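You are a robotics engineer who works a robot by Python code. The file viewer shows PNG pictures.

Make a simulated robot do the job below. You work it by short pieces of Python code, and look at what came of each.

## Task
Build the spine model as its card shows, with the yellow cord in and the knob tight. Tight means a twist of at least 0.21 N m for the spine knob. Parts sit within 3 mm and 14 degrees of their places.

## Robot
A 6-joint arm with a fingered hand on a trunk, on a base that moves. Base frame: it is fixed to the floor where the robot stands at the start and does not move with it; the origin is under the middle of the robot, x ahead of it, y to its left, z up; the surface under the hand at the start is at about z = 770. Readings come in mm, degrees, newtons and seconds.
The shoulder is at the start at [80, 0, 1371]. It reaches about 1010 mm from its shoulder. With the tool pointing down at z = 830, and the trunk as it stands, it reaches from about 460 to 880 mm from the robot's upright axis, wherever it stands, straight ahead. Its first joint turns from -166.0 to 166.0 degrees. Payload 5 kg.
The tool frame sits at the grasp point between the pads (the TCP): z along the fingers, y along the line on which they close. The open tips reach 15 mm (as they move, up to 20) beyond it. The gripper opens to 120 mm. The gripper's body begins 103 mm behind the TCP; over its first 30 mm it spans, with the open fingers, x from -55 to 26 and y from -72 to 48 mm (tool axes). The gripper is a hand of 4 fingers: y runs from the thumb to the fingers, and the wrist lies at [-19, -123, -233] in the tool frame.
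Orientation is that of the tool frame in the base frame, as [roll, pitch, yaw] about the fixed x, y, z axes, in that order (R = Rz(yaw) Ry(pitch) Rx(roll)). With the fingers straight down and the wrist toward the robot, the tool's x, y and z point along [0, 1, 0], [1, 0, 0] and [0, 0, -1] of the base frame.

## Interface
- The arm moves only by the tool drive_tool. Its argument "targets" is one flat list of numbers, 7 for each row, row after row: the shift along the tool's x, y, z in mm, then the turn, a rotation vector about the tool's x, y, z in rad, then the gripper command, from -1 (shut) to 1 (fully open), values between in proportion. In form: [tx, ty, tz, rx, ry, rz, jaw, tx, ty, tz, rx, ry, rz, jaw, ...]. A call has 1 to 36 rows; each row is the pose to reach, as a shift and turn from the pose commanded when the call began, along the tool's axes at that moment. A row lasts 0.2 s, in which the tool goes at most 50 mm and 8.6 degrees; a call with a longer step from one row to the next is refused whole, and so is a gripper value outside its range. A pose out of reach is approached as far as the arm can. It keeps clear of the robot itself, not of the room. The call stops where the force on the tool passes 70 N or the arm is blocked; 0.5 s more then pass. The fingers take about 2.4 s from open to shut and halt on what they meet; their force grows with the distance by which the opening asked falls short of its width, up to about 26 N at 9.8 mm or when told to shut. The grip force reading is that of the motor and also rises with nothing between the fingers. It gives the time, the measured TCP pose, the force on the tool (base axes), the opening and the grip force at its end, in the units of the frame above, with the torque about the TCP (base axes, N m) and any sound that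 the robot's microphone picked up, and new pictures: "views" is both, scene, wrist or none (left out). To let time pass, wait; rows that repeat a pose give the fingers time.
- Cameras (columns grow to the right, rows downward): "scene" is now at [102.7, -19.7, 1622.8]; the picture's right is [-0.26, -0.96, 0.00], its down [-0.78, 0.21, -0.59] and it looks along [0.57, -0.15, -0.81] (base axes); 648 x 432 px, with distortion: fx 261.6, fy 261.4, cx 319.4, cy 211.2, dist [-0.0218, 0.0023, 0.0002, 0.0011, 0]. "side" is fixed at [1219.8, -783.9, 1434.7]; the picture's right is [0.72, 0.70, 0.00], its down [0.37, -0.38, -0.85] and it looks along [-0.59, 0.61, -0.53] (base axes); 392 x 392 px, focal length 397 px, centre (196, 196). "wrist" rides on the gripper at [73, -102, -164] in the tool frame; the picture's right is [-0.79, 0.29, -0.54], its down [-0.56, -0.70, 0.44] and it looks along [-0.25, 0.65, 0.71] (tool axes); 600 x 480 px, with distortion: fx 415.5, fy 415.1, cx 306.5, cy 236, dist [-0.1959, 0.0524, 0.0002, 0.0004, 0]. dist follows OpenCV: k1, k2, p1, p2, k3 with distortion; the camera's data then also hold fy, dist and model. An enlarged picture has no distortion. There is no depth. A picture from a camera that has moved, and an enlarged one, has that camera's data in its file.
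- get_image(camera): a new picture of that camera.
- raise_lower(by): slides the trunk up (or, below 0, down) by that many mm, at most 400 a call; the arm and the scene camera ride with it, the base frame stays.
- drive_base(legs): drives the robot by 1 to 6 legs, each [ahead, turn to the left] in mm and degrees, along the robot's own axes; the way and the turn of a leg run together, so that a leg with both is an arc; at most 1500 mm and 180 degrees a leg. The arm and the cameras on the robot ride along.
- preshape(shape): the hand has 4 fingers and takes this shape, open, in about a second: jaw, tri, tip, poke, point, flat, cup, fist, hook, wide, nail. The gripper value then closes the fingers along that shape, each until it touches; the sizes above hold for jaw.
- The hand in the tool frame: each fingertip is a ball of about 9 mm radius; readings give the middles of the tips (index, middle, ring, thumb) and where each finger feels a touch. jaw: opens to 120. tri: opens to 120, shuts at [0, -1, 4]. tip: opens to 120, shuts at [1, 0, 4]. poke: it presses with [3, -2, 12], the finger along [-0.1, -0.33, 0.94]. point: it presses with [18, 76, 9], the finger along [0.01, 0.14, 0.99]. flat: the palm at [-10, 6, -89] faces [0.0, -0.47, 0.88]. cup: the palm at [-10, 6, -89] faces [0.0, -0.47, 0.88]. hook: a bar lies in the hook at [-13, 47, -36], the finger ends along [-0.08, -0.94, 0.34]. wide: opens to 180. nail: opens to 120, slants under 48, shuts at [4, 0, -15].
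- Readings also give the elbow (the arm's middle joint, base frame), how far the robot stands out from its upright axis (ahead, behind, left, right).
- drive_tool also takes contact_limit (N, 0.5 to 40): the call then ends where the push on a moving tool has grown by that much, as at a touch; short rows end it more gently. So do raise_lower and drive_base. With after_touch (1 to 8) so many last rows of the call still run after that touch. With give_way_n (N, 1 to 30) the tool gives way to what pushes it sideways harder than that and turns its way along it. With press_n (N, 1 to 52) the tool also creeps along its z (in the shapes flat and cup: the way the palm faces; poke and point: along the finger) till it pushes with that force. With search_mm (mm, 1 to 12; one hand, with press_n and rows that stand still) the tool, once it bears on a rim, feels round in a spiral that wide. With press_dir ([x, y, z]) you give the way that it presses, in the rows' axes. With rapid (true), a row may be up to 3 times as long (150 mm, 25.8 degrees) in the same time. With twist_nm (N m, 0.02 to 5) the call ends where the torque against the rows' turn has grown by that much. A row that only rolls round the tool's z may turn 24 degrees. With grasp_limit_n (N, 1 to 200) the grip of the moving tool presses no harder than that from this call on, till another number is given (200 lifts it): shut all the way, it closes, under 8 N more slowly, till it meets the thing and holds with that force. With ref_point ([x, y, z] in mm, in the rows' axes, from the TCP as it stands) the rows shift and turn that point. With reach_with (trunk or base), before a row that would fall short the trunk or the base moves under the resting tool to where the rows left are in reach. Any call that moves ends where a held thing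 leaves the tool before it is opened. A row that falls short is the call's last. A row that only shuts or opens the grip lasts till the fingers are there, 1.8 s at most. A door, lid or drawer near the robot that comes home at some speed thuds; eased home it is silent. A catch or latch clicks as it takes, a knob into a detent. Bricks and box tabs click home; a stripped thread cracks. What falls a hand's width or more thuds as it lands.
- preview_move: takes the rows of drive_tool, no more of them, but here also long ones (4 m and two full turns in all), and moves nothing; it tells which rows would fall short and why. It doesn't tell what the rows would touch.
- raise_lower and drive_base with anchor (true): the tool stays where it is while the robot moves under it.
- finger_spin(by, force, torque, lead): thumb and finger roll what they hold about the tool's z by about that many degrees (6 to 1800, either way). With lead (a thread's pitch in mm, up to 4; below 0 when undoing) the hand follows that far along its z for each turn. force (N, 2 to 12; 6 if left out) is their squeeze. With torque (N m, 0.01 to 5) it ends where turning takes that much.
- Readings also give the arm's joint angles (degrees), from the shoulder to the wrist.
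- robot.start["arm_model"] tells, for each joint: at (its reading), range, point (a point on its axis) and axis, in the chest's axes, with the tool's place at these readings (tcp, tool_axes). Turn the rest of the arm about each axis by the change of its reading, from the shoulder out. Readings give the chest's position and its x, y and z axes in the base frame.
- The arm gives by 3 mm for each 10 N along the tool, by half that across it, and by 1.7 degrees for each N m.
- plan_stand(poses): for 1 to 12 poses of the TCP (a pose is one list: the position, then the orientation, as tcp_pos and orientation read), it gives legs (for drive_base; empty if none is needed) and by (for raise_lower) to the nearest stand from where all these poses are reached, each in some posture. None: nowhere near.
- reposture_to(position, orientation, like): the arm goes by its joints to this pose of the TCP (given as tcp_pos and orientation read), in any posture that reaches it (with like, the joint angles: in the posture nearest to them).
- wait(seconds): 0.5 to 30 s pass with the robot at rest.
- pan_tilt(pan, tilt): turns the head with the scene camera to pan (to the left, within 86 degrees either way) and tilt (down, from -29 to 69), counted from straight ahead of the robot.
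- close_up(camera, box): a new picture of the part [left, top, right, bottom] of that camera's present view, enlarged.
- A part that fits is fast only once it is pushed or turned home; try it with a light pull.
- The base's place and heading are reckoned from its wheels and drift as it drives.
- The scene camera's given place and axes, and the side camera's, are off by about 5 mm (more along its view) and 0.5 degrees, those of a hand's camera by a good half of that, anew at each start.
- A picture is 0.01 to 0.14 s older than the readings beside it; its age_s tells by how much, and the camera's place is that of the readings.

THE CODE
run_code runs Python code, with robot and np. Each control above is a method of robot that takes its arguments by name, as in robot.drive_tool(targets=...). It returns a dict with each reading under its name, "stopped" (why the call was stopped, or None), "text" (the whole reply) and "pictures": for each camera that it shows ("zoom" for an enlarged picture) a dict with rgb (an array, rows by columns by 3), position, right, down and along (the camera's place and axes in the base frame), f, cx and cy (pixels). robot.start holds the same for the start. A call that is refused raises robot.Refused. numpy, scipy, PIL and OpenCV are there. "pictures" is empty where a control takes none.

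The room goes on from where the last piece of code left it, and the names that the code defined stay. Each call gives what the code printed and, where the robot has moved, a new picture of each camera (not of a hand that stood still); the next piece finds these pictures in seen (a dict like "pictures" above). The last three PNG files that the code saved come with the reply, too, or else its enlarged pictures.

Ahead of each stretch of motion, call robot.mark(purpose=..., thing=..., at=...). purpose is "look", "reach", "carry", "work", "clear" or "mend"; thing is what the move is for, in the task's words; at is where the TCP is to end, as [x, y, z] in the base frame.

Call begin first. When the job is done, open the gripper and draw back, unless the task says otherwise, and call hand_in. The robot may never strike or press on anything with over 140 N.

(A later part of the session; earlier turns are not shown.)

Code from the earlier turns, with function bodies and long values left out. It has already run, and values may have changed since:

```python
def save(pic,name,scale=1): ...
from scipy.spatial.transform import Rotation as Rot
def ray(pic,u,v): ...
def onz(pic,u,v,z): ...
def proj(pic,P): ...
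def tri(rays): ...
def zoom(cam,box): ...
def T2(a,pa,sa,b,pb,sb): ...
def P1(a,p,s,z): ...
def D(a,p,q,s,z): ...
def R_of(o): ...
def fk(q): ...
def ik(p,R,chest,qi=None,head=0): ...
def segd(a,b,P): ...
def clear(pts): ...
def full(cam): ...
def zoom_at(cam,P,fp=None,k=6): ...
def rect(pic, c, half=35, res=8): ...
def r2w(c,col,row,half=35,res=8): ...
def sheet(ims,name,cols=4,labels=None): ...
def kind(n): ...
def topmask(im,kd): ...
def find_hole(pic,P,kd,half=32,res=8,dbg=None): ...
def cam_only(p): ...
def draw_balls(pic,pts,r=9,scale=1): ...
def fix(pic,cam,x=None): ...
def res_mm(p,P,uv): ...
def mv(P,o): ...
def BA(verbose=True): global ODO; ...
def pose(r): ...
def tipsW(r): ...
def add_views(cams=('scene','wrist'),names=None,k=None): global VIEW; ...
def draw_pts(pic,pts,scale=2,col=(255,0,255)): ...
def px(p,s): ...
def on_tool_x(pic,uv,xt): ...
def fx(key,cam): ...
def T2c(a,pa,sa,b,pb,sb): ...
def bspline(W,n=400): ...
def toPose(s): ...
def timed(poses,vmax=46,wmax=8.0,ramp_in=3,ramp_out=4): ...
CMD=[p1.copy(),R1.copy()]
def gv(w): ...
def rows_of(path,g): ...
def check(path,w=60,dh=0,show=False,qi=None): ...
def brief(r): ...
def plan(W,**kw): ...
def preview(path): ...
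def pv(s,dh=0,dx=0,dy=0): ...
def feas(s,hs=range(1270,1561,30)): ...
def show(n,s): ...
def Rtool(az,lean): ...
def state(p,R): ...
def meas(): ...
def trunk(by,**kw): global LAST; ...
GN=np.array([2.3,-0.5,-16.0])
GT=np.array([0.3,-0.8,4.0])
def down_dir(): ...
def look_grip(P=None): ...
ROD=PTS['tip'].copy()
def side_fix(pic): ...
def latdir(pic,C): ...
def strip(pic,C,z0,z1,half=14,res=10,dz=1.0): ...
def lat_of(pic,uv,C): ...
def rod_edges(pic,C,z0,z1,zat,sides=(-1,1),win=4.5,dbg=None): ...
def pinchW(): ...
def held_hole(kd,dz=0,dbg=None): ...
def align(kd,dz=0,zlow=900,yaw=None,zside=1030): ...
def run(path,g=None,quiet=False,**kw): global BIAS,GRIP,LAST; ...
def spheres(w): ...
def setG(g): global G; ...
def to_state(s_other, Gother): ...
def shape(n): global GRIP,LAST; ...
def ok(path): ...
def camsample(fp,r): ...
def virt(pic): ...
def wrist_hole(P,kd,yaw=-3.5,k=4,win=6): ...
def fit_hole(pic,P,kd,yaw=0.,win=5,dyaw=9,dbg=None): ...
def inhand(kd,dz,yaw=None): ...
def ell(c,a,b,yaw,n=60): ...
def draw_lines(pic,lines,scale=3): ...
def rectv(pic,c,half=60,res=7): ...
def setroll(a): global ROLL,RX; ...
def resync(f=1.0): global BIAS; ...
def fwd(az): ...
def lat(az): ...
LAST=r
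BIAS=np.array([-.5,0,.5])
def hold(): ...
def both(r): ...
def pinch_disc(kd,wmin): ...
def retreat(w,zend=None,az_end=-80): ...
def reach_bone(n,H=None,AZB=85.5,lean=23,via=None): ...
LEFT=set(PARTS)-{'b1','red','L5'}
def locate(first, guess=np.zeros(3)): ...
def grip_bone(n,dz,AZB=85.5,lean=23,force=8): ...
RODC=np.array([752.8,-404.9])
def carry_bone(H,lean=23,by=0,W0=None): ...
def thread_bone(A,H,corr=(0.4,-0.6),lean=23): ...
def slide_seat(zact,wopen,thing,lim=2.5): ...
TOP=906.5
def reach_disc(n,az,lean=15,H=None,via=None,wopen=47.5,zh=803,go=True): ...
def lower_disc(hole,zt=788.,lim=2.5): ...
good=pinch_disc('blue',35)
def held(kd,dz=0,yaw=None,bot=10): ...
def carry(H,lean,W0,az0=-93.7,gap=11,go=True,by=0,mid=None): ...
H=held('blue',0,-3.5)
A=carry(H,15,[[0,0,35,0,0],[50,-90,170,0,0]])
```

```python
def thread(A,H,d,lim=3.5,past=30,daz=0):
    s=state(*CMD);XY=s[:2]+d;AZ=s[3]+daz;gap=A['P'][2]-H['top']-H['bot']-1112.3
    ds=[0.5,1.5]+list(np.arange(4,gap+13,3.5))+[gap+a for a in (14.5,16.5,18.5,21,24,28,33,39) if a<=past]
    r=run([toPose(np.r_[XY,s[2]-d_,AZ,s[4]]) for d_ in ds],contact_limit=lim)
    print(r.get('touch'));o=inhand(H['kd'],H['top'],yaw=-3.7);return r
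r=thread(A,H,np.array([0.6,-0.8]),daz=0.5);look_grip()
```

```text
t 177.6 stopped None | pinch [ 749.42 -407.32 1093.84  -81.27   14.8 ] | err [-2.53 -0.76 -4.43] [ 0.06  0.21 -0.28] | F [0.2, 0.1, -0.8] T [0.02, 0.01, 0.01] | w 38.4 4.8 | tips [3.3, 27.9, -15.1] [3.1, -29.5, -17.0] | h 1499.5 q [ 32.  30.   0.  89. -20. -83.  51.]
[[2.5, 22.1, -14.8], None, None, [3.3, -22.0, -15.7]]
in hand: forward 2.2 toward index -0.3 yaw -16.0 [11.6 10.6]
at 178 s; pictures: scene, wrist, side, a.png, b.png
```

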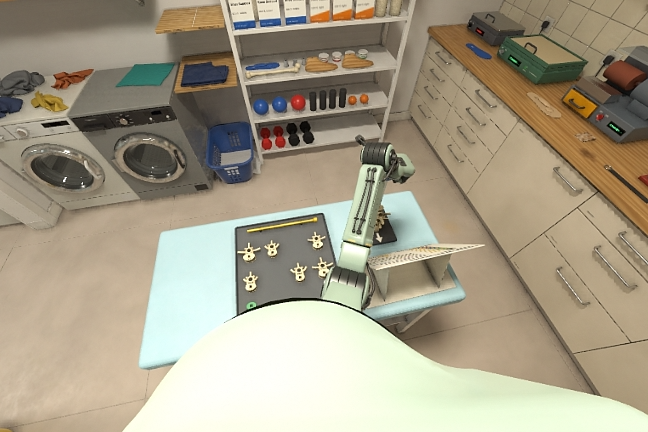

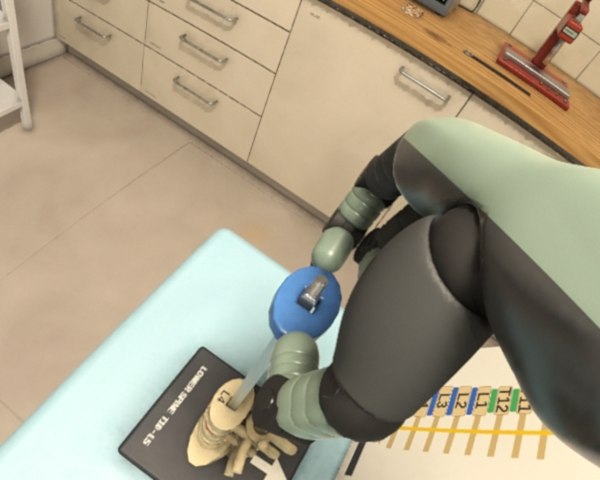

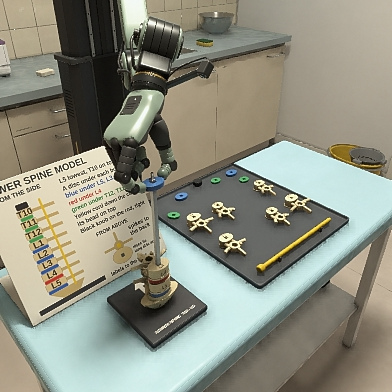

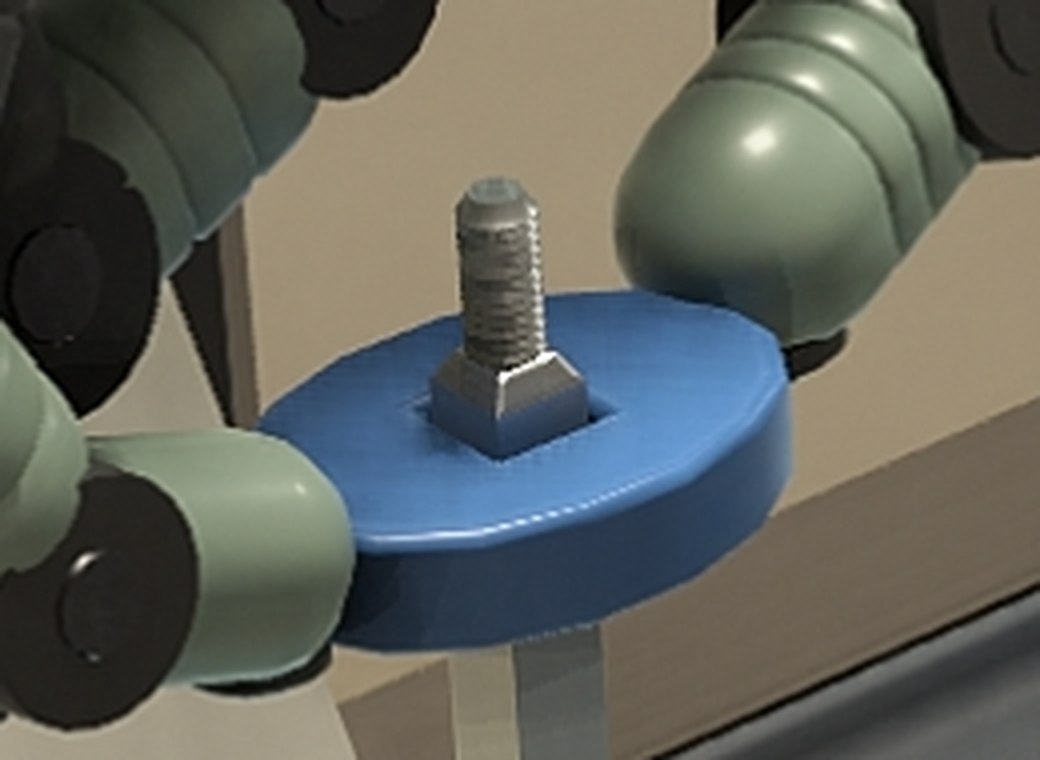

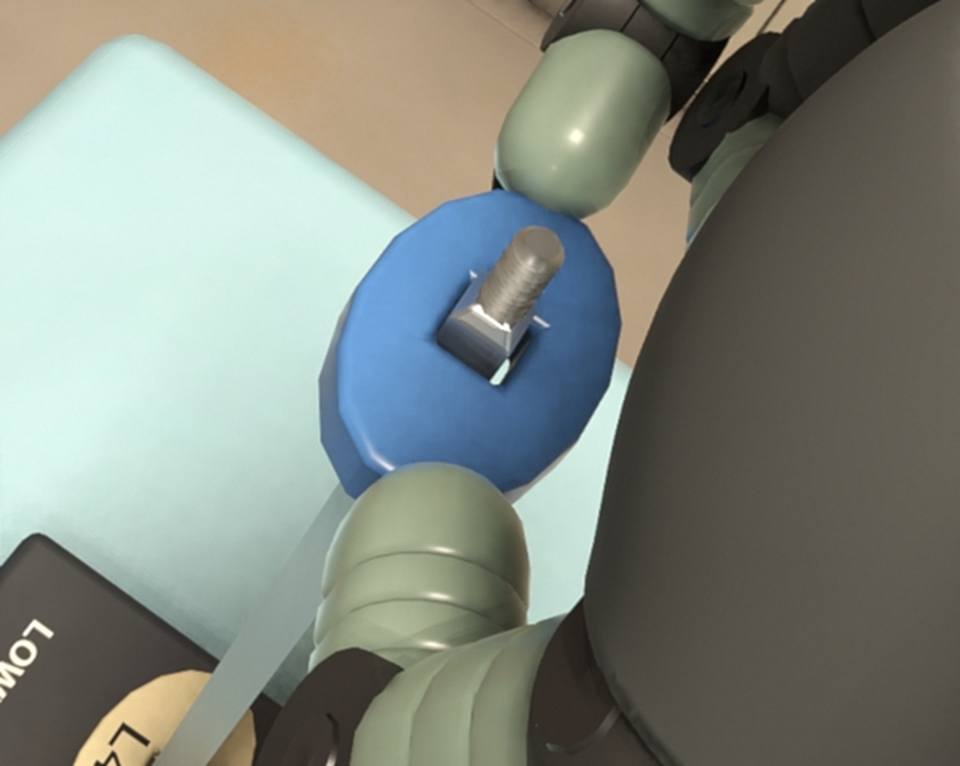

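```python
def lean_down(L=23.5,zl=1052,zend=1035,dxy=(0.4,0)):
    s=state(*CMD);XY=s[:2]+dxy;zs=np.arange(s[2]-4,zend-BIAS[2]-.1,-4.8)
    r=run([toPose(np.r_[XY,z,s[3],np.interp(z,[zl-BIAS[2],s[2]],[L,s[4]])]) for z in zs],contact_limit=4)
    print(r.get('touch'));return r
r=lean_down()
assert not r['stopped'] and both(r)
o=inhand('blue',0,yaw=-3.7)
F=np.array(r['contact_force']);print(F)
if np.abs(F).max()<2.5: slide_seat(TOP+10,49,'blue disc')
```

```text
t 180.4 stopped None | pinch [ 750.09 -407.72 1038.46  -81.22   23.7 ] | err [-2.15 -1.12 -2.99] [ 0.21 -0.17 -0.22] | F [0.2, -0.4, 0.5] T [-0.01, 0.01, -0.02] | w 38.4 5.0 | tips [3.3, 27.9, -15.1] [3.1, -29.5, -17.0] | h 1499.5 q [ 34.  23.   0.  87. -15. -69.  56.]
[[3.4, 22.5, -13.6], None, None, [3.3, -22.2, -14.6]]
in hand: forward 2.23 toward index 0.01 yaw -14.1 [11.6 10.8]
[ 0.2 -0.4  0.5]
t 182.3 stopped None | pinch [ 749.89 -404.9   927.46  -81.16   23.7 ] | err [-2.35  1.68 -1.41] [ 0.12 -0.18 -0.16] | F [0.6, -0.9, 0.3] T [0.01, 0.01, 0.0] | w 38.4 5.2 | tips [3.5, 29.1, -14.6] [3.1, -29.5, -17.0] | h 1499.5 q [ 34.  22.   0.  71. -18. -52.  62.]
t 184.2 stopped stopped in row 7: the force on the tool changed by as much as was asked; the commanded pose now lies on the row's line, as far along as the tool got | pinch [ 751.46 -407.    915.55  -81.16   23.8 ] | err [-0.75 -0.42 -2.19] [ 0.14 -0.28 -0.16] | F [0.5, -0.3, 1.2] T [-0.04, 0.04, -0.01] | w 38.7 5.2 | tips [3.5, 29.1, -14.6] [3.1, -29.5, -17.0] | h 1499.5 q [ 34.  22.   0.  69. -19. -50.  63.]
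seated at 915.5474937949668 expected 916.5
t 185.7 stopped None | pinch [ 749.91 -408.09  915.26  -81.26   23.6 ] | err [-2.35 -1.52 -2.49] [ 0.11 -0.08 -0.26] | F [-0.2, 0.3, 0.1] T [0.0, -0.04, -0.02] | w 49.4 0.1 | tips [1.9, 34.5, -14.5] [2.3, -34.6, -16.1] | h 1499.5 q [ 34.  22.   0.  69. -19. -50.  63.]
at 186 s; pictures: scene, wrist, side, a.png
```

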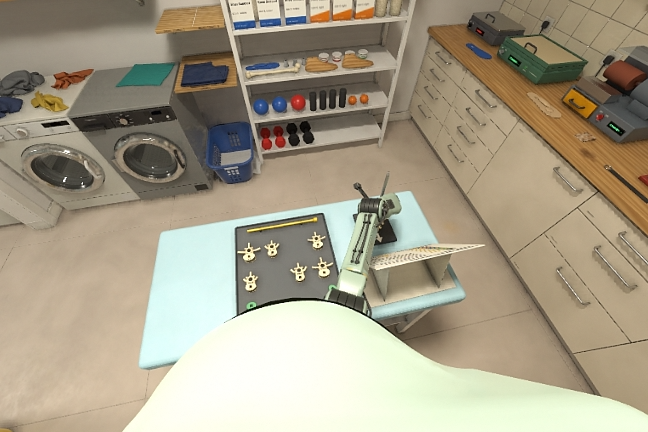

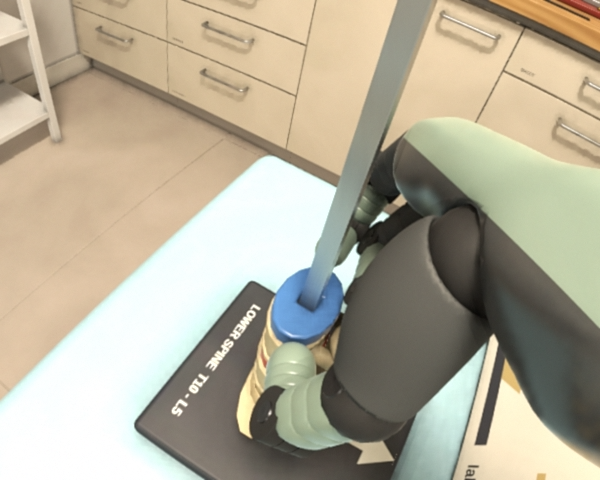

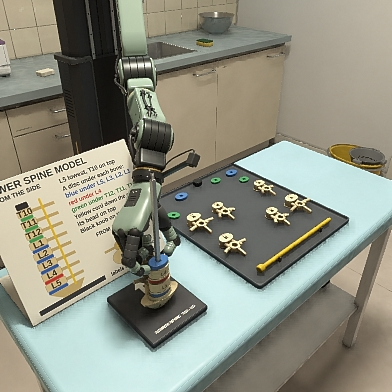

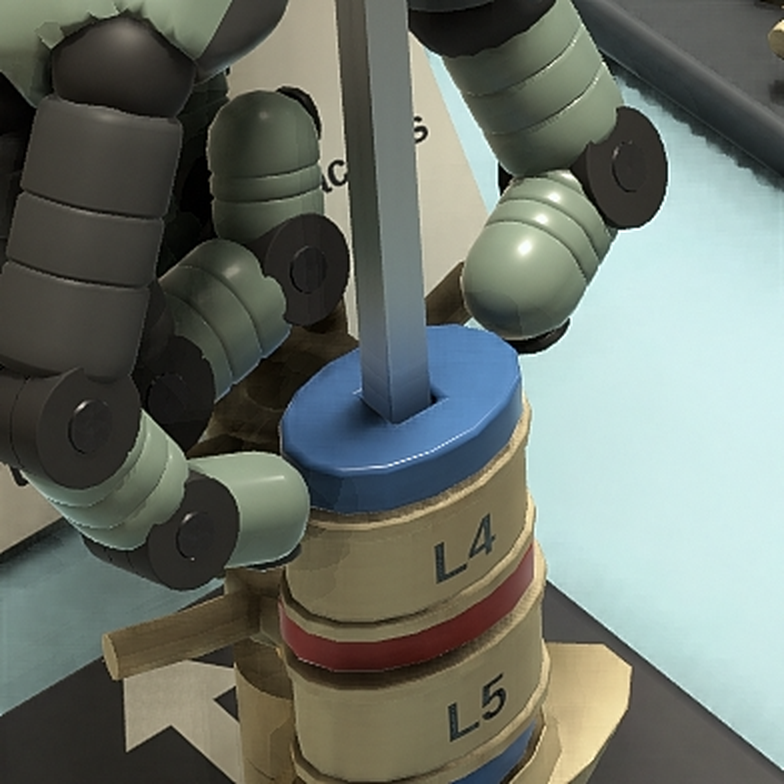

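```python
TOP=916.3
retreat(50,zend=965,az_end=-70)
shape('tip');brief(LAST)
print(feas([732,138,792,85.5,23],hs=range(1300,1450,10)))
```

```text
rows 9 ikerr 0.0 j4min 71 j6min -68 armaxis-card 102 hand-card 102 hand-rod 5 lowest 915
t 188.0 stopped None | pinch [ 682.36 -266.01  962.    -69.97   20.  ] | err [-2.65 -0.99 -3.  ] [0.09 0.03 0.03] | F [0.8, 0.1, 1.0] T [-0.02, 0.03, 0.0] | w 49.4 0.1 | tips [1.9, 34.5, -14.5] [2.3, -34.6, -16.1] | h 1499.5 q [ 26.   4.   0. 103. -15. -66.  52.]
t 188.9 stopped None | pinch [ 687.02 -264.49  942.42  -69.97   20.  ] | err [-0.23 -0.03 -0.35] [0.04 0.01 0.01] | F [0.4, 0.6, 0.1] T [0.0, 0.02, -0.03] | w 113.8 0.1 | tips [1.1, 67.9, 2.3] [0.6, -67.9, 2.6] | h 1499.5 q [ 26.   4.   0. 103. -15. -66.  52.]
[(1300, -106, 381, 251), (1310, -105, 382, 252), (1320, -103, 383, 253), (1330, -102, 385, 254), (1340, -100, 388, 256), (1350, -98, 391, 258), (1360, -96, 395, 262), (1370, -94, 401, 268), (1380, -91, 410, 277)]
at 189 s; pictures: scene, wrist, side
```

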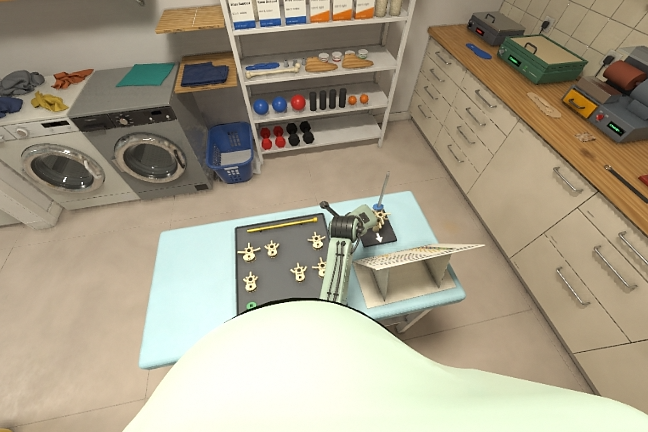

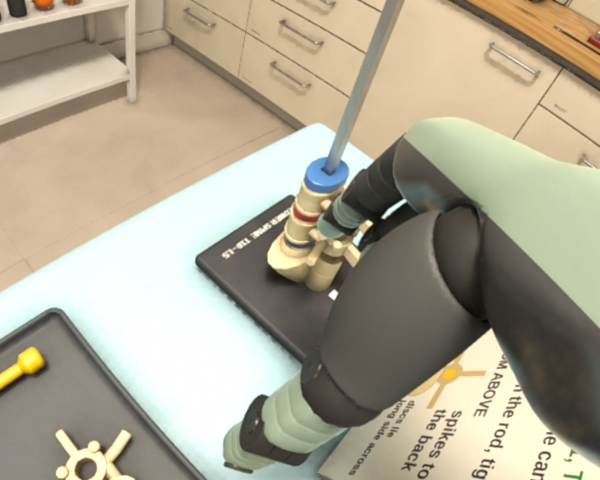

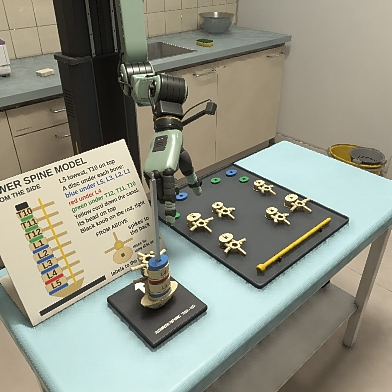

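```python
o,dz=reach_bone('L3',H=1350)
sh=locate('L3',np.array([1,0,-dz]));look_grip()
```

```text
rows 23 ikerr 0.0 j4min 43 j6min -102 armaxis-card 154 hand-card 99 hand-rod 86 lowest 932
t 194.0 stopped None | pinch [733.42 140.18 960.51  85.62  22.8 ] | err [0.86 1.74 0.01] [ 0.17 -0.21  0.12] | F [1.0, 0.0, 0.2] T [-0.05, -0.01, -0.02] | w 62.9 0.1 | tips [0.6, 40.0, 5.7] [0.3, -41.7, 3.2] | h 1499.5 q [  -0.   44.    0.   42.   42. -102.  -74.]
t 196.5 stopped None | pinch [732.32 139.18 813.5   85.52  22.7 ] | err [-0.24  0.74  1.41] [ 0.16 -0.31  0.02] | F [0.2, -0.5, -0.3] T [-0.03, 0.03, 0.01] | w 62.9 0.2 | tips [0.6, 40.0, 5.7] [0.3, -41.7, 3.2] | h 1351.1 q [  -0.   43.    0.   43.   42. -102.  -74.]
hole [730.36 135.99 801.72] -3.9 [9.2 9.2] dz 0.7111086192834932
shift [-0.03 -2.45 -1.78] {'L3': np.float64(0.2), 'T12': np.float64(0.3), 'g3': np.float64(0.3)}
at 196 s; pictures: scene, wrist, side, c.png, a.png, b.png
```

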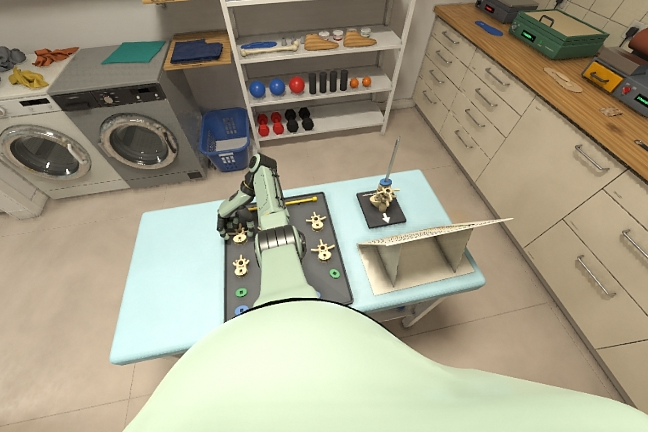

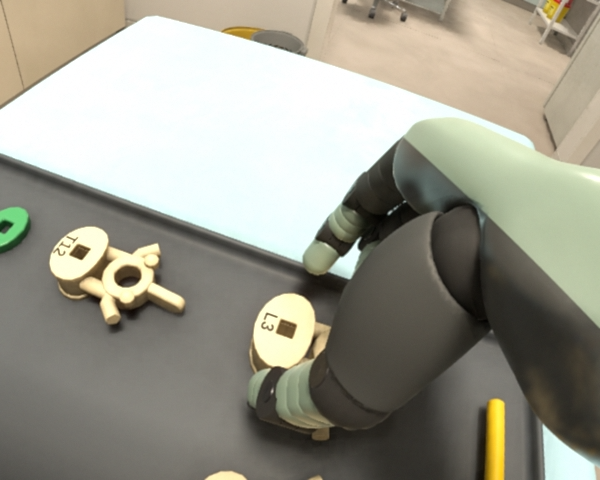

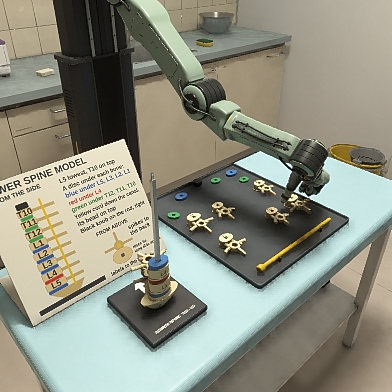

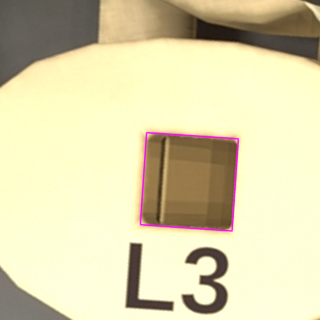

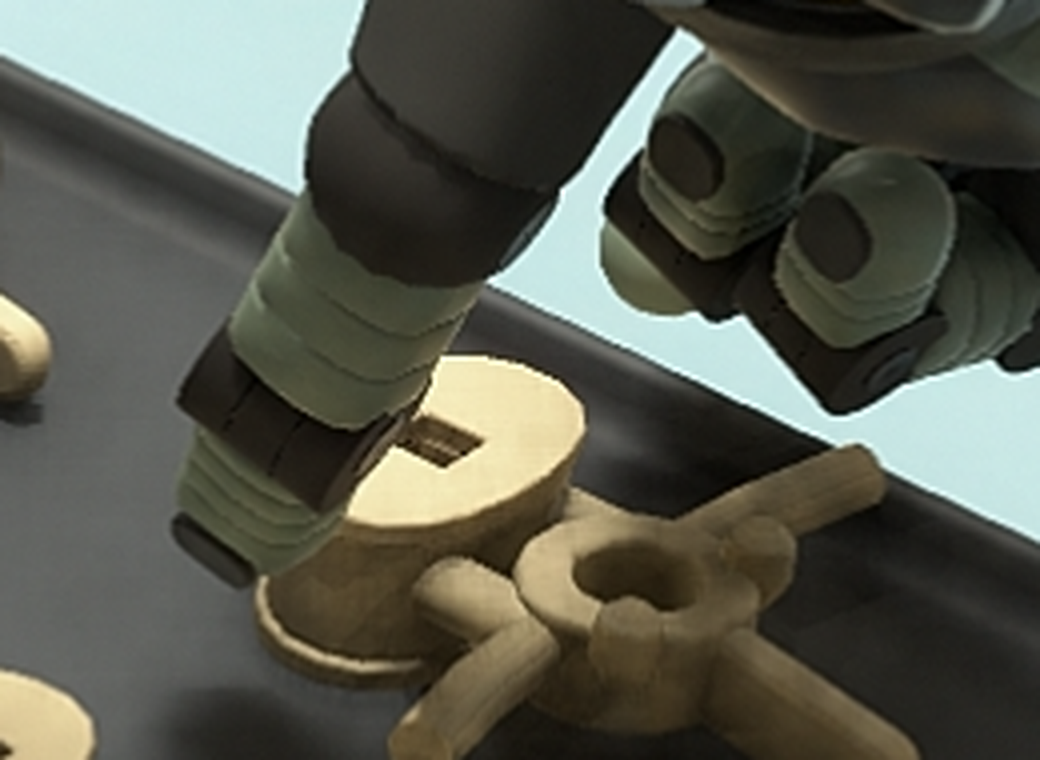

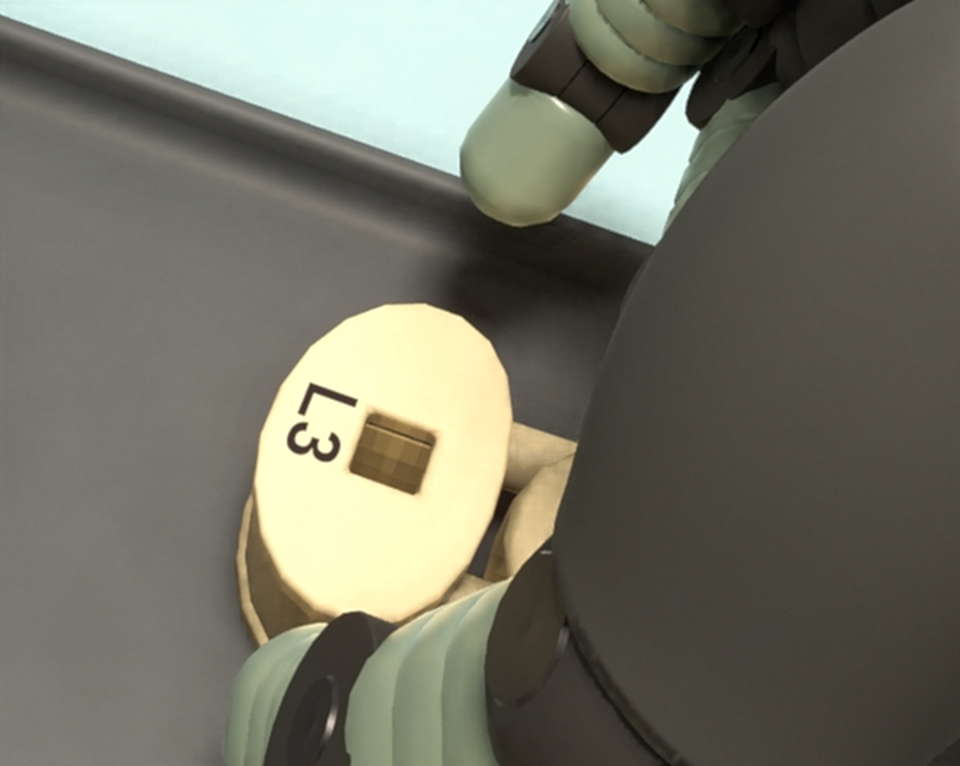

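```python
STORE={}
def store(name,P,cam='wrist',k=4):
    fp=full(cam);f=(lambda p:virt(p)) if cam=='wrist' else (side_fix if cam=='side' else (lambda p:fix(p,'scene')))
    z=zoom_at(cam,P,f(fp),k);STORE[name]=f(z) if z is not None else None;return STORE[name]
z=store('cordend_w',np.array([858,130,795.]));STORE['cordend_w_shift']=sh.copy();print(z is not None)
H=grip_bone('L3',-sh[2]);H['kd']='bone';print(H);look_grip()
```

```text
True
t 198.0 stopped None | pinch [732.32 136.58 789.1   85.52  22.7 ] | err [ 0.86 -0.43 -1.06] [ 0.16 -0.31  0.02] | F [-0.3, -0.1, 1.2] T [-0.01, -0.01, -0.01] | w 62.9 0.1 | tips [0.6, 40.0, 5.7] [0.3, -41.7, 3.2] | h 1351.0 q [ -0.  45.   0.  36.  41. -98. -78.]
t 199.7 stopped None | pinch [732.42 136.78 788.8   85.46  22.7 ] | err [ 0.96 -0.23 -1.36] [ 0.07 -0.31 -0.04] | F [-0.6, -0.5, 0.6] T [0.02, 0.01, -0.02] | w 41.6 8.1 | tips [0.3, 28.5, 4.8] [0.2, -30.9, 3.2] | h 1351.0 q [ -0.  45.   0.  36.  41. -98. -78.]
[[2.3, 22.5, 4.9], None, None, [1.6, -24.0, 3.9]]
in hand: forward 1.25 toward index -0.35 yaw 1.7 [9.3 9.4]
{'top': np.float64(10.483858026967141), 'bot': np.float64(13.949882455941747), 'f': np.float64(1.2542744332919036), 'l': np.float64(-0.34548051899191046), 'yaw': np.float64(1.692526140836975), 'kd': 'bone'}
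at 200 s; pictures: scene, wrist, side, a.png, b.png
```

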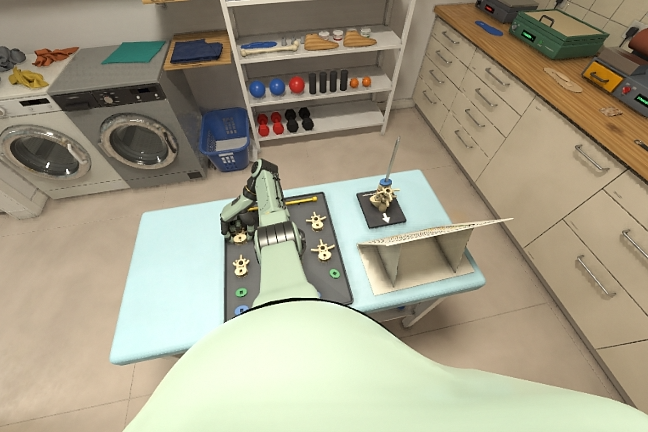

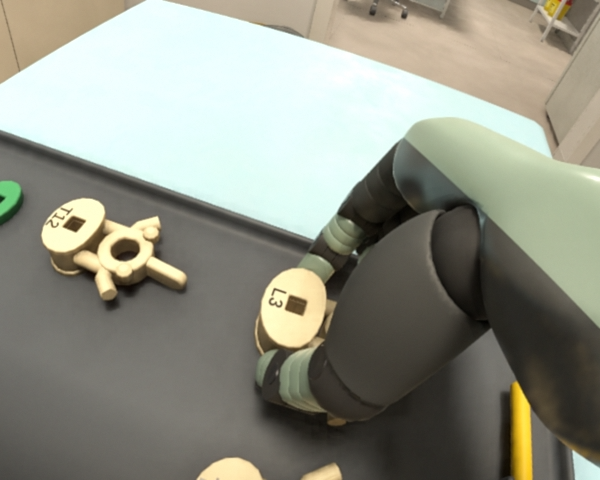

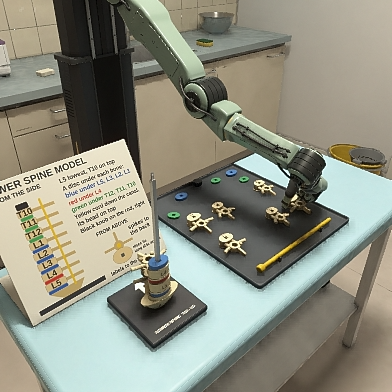

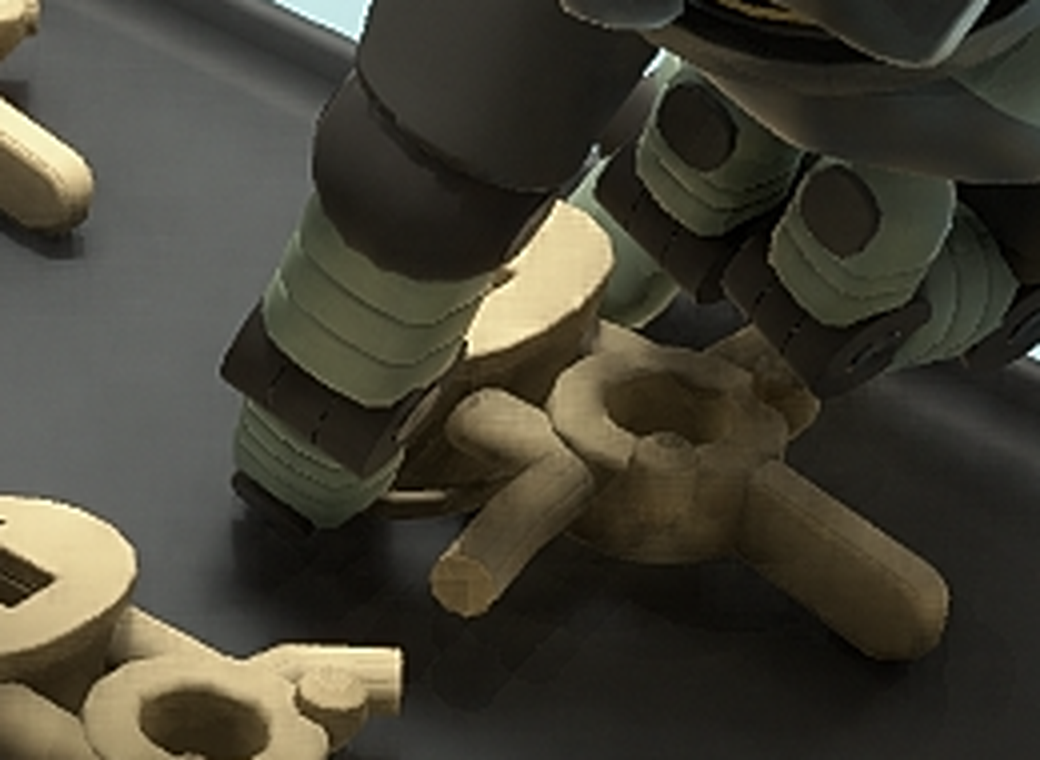

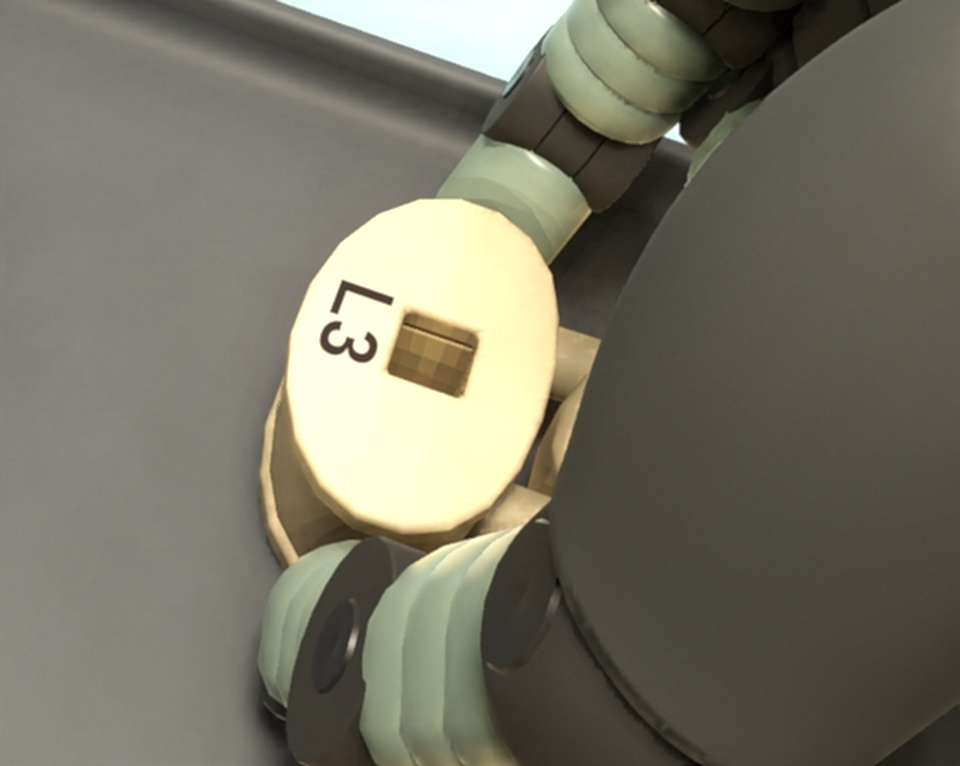

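```python
setG(GN)
for az in (-40,-47,-55,-68,-82,135):
    show('b4',[481.4,160.6,788,az,15]);show('  rod top',[752,-405,1135,az,15]);show('  rod seat',[752,-405,951,az,23.5])
for az in (-103,-108,-120,-135,-60,-45,86.5,60,45):
    show('b2',[466,-63.7,788,az,15])
setG(GT)
print(feas([587,-133,791,85.5,23],hs=range(1400,1540,10)))
```

```text
b4 [-40, 15] ((1270, -100, 27, 349), (1540, -65, 35, 377))
  rod top [-40, 15] ((1270, -108, 341, 32), (1540, -78, 260, 208))
  rod seat [-40, 23.5] ((1270, -87, 270, 4), (1540, -49, 240, 129))
b4 [-47, 15] ((1270, -105, 40, 345), (1540, -71, 46, 378))
  rod top [-47, 15] ((1270, -109, 345, 32), (1540, -78, 259, 208))
  rod seat [-47, 23.5] ((1270, -86, 269, 3), (1540, -47, 234, 125))
b4 [-55, 15] ((1270, -111, 53, 344), (1540, -77, 58, 379))
  rod top [-55, 15] ((1270, -109, 352, 38), (1540, -78, 260, 208))
  rod seat [-55, 23.5] ((1270, -86, 270, 3), (1540, -45, 230, 122))
b4 [-68, 15] ((1330, -113, 63, 364), (1540, -86, 77, 382))
  rod top [-68, 15] ((1270, -110, 364, 55), (1540, -79, 267, 211))
  rod seat [-68, 23.5] ((1270, -86, 275, 27), (1540, -45, 229, 122))
b4 [-82, 15] ((1420, -110, 80, 371), (1540, -93, 98, 388))
  rod top [-82, 15] ((1270, -112, 378, 76), (1540, -82, 280, 217))
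  rod seat [-82, 23.5] ((1270, -88, 286, 55), (1540, -49, 238, 132))
b4 [135, 15] ((1480, -109, 204, 317), (1540, -97, 236, 329))
  rod top [135, 15] None
  rod seat [135, 23.5] None
b2 [-103, 15] ((1540, -84, 20, 326), (1540, -84, 20, 326))
b2 [-108, 15] ((1480, -95, 12, 326), (1540, -87, 32, 325))
b2 [-120, 15] ((1420, -110, 30, 324), (1540, -94, 60, 321))
b2 [-135, 15] ((1480, -109, 74, 312), (1540, -100, 94, 312))
b2 [-60, 15] None
b2 [-45, 15] None
b2 [86.5, 15] ((1480, -109, 138, 68), (1540, -99, 160, 68))
b2 [60, 15] ((1390, -112, 87, 43), (1540, -91, 112, 43))
b2 [45, 15] ((1330, -112, 66, 68), (1540, -85, 85, 68))
[(1430, -113, 290, 92), (1440, -111, 293, 95), (1450, -108, 298, 98), (1460, -106, 304, 103), (1470, -103, 311, 109), (1480, -100, 321, 117)]
at 200 s; pictures: none, as the robot has not moved
```

```python
r=trunk(120);assert both(r)
H2=held('bone',H['top'],bot=12.5);print(H2);H=H2
A=carry(H,23,[[-15,0,25,-25,0]],mid=[[690,-90,1080,10,23],[705,-230,1175,-62,23]])
```

```text
t 201.7 stopped None | pinch [734.42 138.08 908.    85.46  22.7 ] | err [ 2.96  1.07 -0.16] [ 0.07 -0.31 -0.04] | F [-0.1, -0.5, -0.6] T [-0.01, 0.02, -0.02] | w 40.1 7.9 | tips [0.3, 28.5, 4.8] [0.0, -31.1, 3.9] | h 1469.0 q [ -0.  45.   0.  37.  41. -98. -78.]
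in hand: forward 0.82 toward index -0.77 yaw 1.3 [9.2 9.3]
{'kd': 'bone', 'top': np.float64(10.483858026967141), 'bot': 12.5, 'f': np.float64(0.818258236003898), 'l': np.float64(-0.774957490205761), 'yaw': np.float64(1.307473859163025)}
rows 29 ikerr 0.0 j4min 41 j6min -106 armaxis-card 174 hand-card 209 hand-rod 25 lowest 900
would fall short: row 25, 26, 27, 28, 29 (row 25: the arm is stretched; short by 21.0 mm and 220.0 degrees; another posture of the arm reaches the last pose; with reach_with the robot looks for a place from which the rows are in reach)
Traceback (most recent call last):
  File "code92", line 3, in <module>
    A=carry(H,23,[[-15,0,25,-25,0]],mid=[[690,-90,1080,10,23],[705,-230,1175,-62,23]])
  File "code85", line 8, in carry
    path=plan(W,ramp_out=6);T=check(path,w=50);assert ok(path) and T[:,3].min()>85 and T[:,4].min()>30
                                                      ^^^^^^^^^^^^^^^^^^^^^^^^^^^^^^^^^^^^^^^^^^^^^^^^
AssertionError
at 202 s; pictures: scene, wrist, side, 643_zoom.png
```

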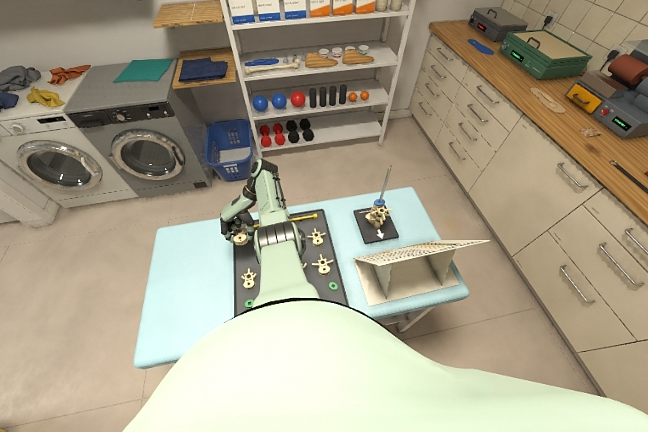

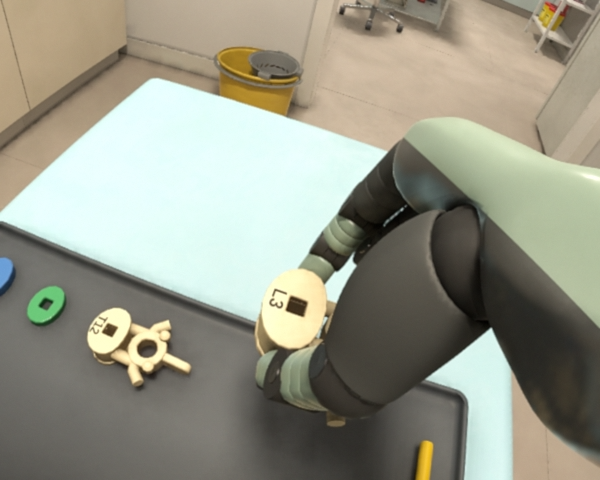

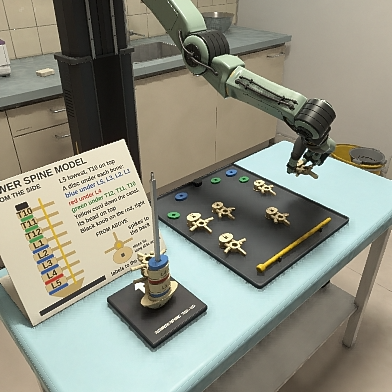

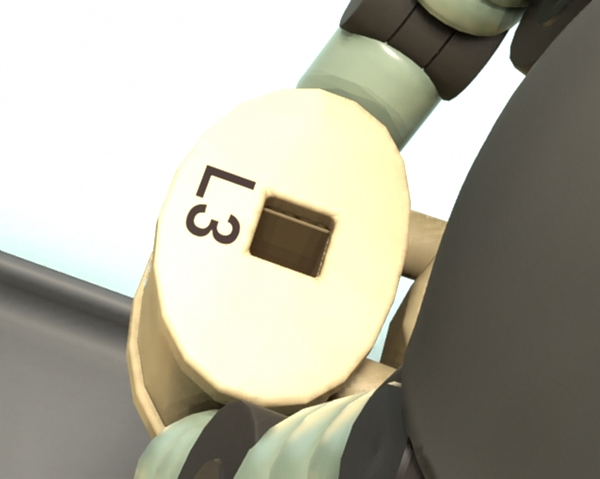

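```python
def rows_of(path,g):
    g=np.broadcast_to(g,len(path));o=[];pv=np.zeros(3)
    for (p,R),gg in zip(path,g):
        v=Rot.from_matrix(CMD[1].T@R).as_rotvec();n=np.linalg.norm(v)
        if n>1e-6:
            v2=v*(1-2*np.pi/n)
            if np.linalg.norm(v2-pv)<np.linalg.norm(v-pv): v=v2
        pv=v;o+=list(CMD[1].T@(p-CMD[0]))+list(v)+[gg]
    return [float(a) for a in o]
A=carry(H,23,[[-15,0,25,-25,0]],mid=[[690,-90,1080,10,23],[705,-230,1175,-62,23]])
```

```text
rows 29 ikerr 0.0 j4min 41 j6min -106 armaxis-card 174 hand-card 209 hand-rod 25 lowest 900
t 207.8 stopped None | pinch [ 751.8  -405.79 1138.31  -95.06   23.  ] | err [-0.42  0.31  1.98] [ 0.09 -0.01 -0.05] | F [1.1, -0.5, -0.3] T [0.02, 0.01, 0.01] | w 40.8 7.5 | tips [0.3, 28.5, 4.8] [-0.9, -31.4, 3.0] | h 1469.1 q [ 30.  33.   0.  98. -26. -94.  63.]
in hand: forward 0.96 toward index -0.3 yaw 0.2 [9.2 9.4]
hole [ 752.18 -404.68 1149.39] resid 0.35 rel pinch [ 0.38  1.11 11.08] yaw w/s -4.8 -0.6 size [9.2 9.4] [9.  9.1]
rod wrist [-0.51 -0.85  0.  ] side [ 0.96 -0.    0.01] | hole-rod [0.39 0.78]  by triangulation [0.83 0.82]  by reading [ 0.45 -0.28]
at 208 s; pictures: scene, wrist, side, c.png
```

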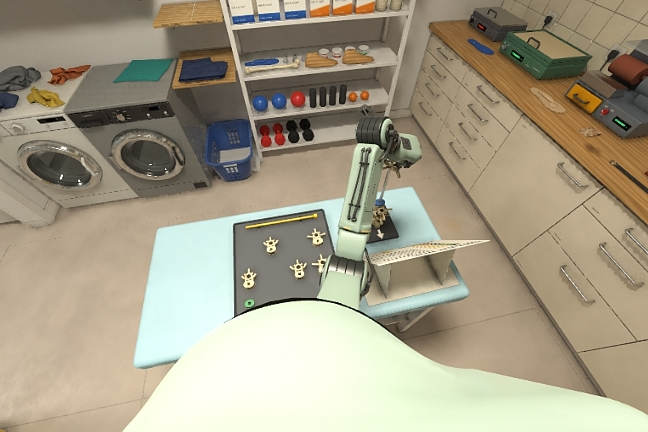

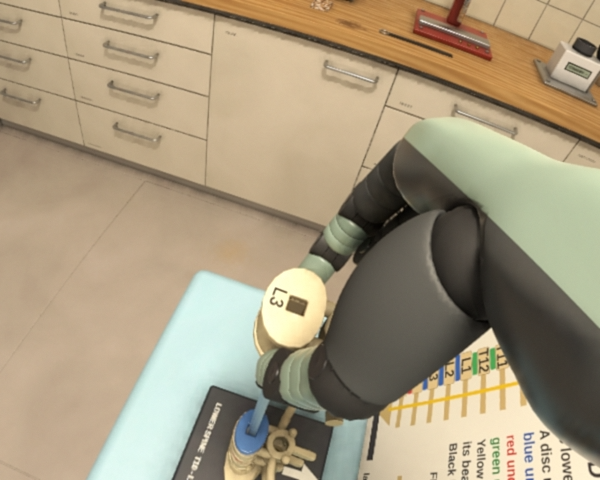

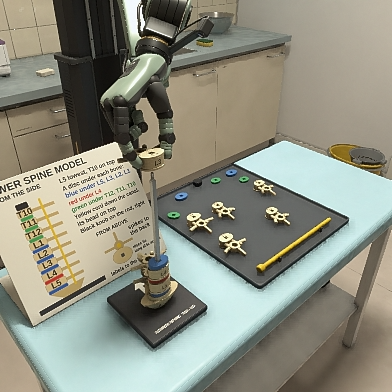

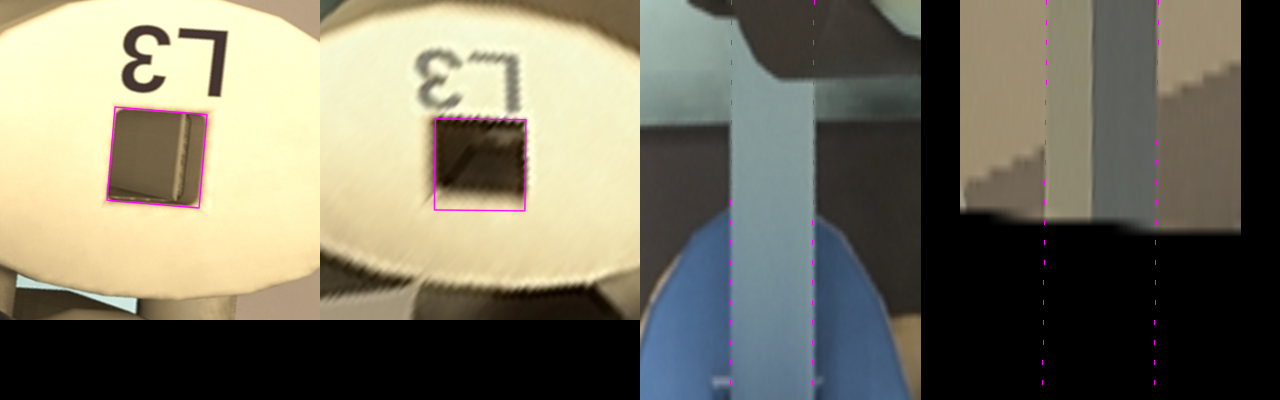

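```python
H['bot']=13.5
r=thread(A,H,np.array([-0.6,-1.0]),lim=4.5,past=39,daz=1.0);look_grip()
```

```text
t 211.6 stopped None | pinch [ 751.88 -406.15 1085.41  -93.96   22.9 ] | err [0.27 0.94 1.19] [0.1  0.09 0.05] | F [-0.7, -0.2, -0.2] T [0.0, 0.01, 0.01] | w 40.9 8.5 | tips [0.3, 28.5, 4.8] [-0.9, -31.4, 3.0] | h 1469.0 q [ 30.  29.   0.  95. -26. -87.  65.]
[[1.8, 22.0, 5.5], None, None, [0.6, -23.9, 4.2]]
in hand: forward 1.24 toward index 0.07 yaw 1.5 [9.9 9.4]
at 212 s; pictures: scene, wrist, side, a.png, b.png
```

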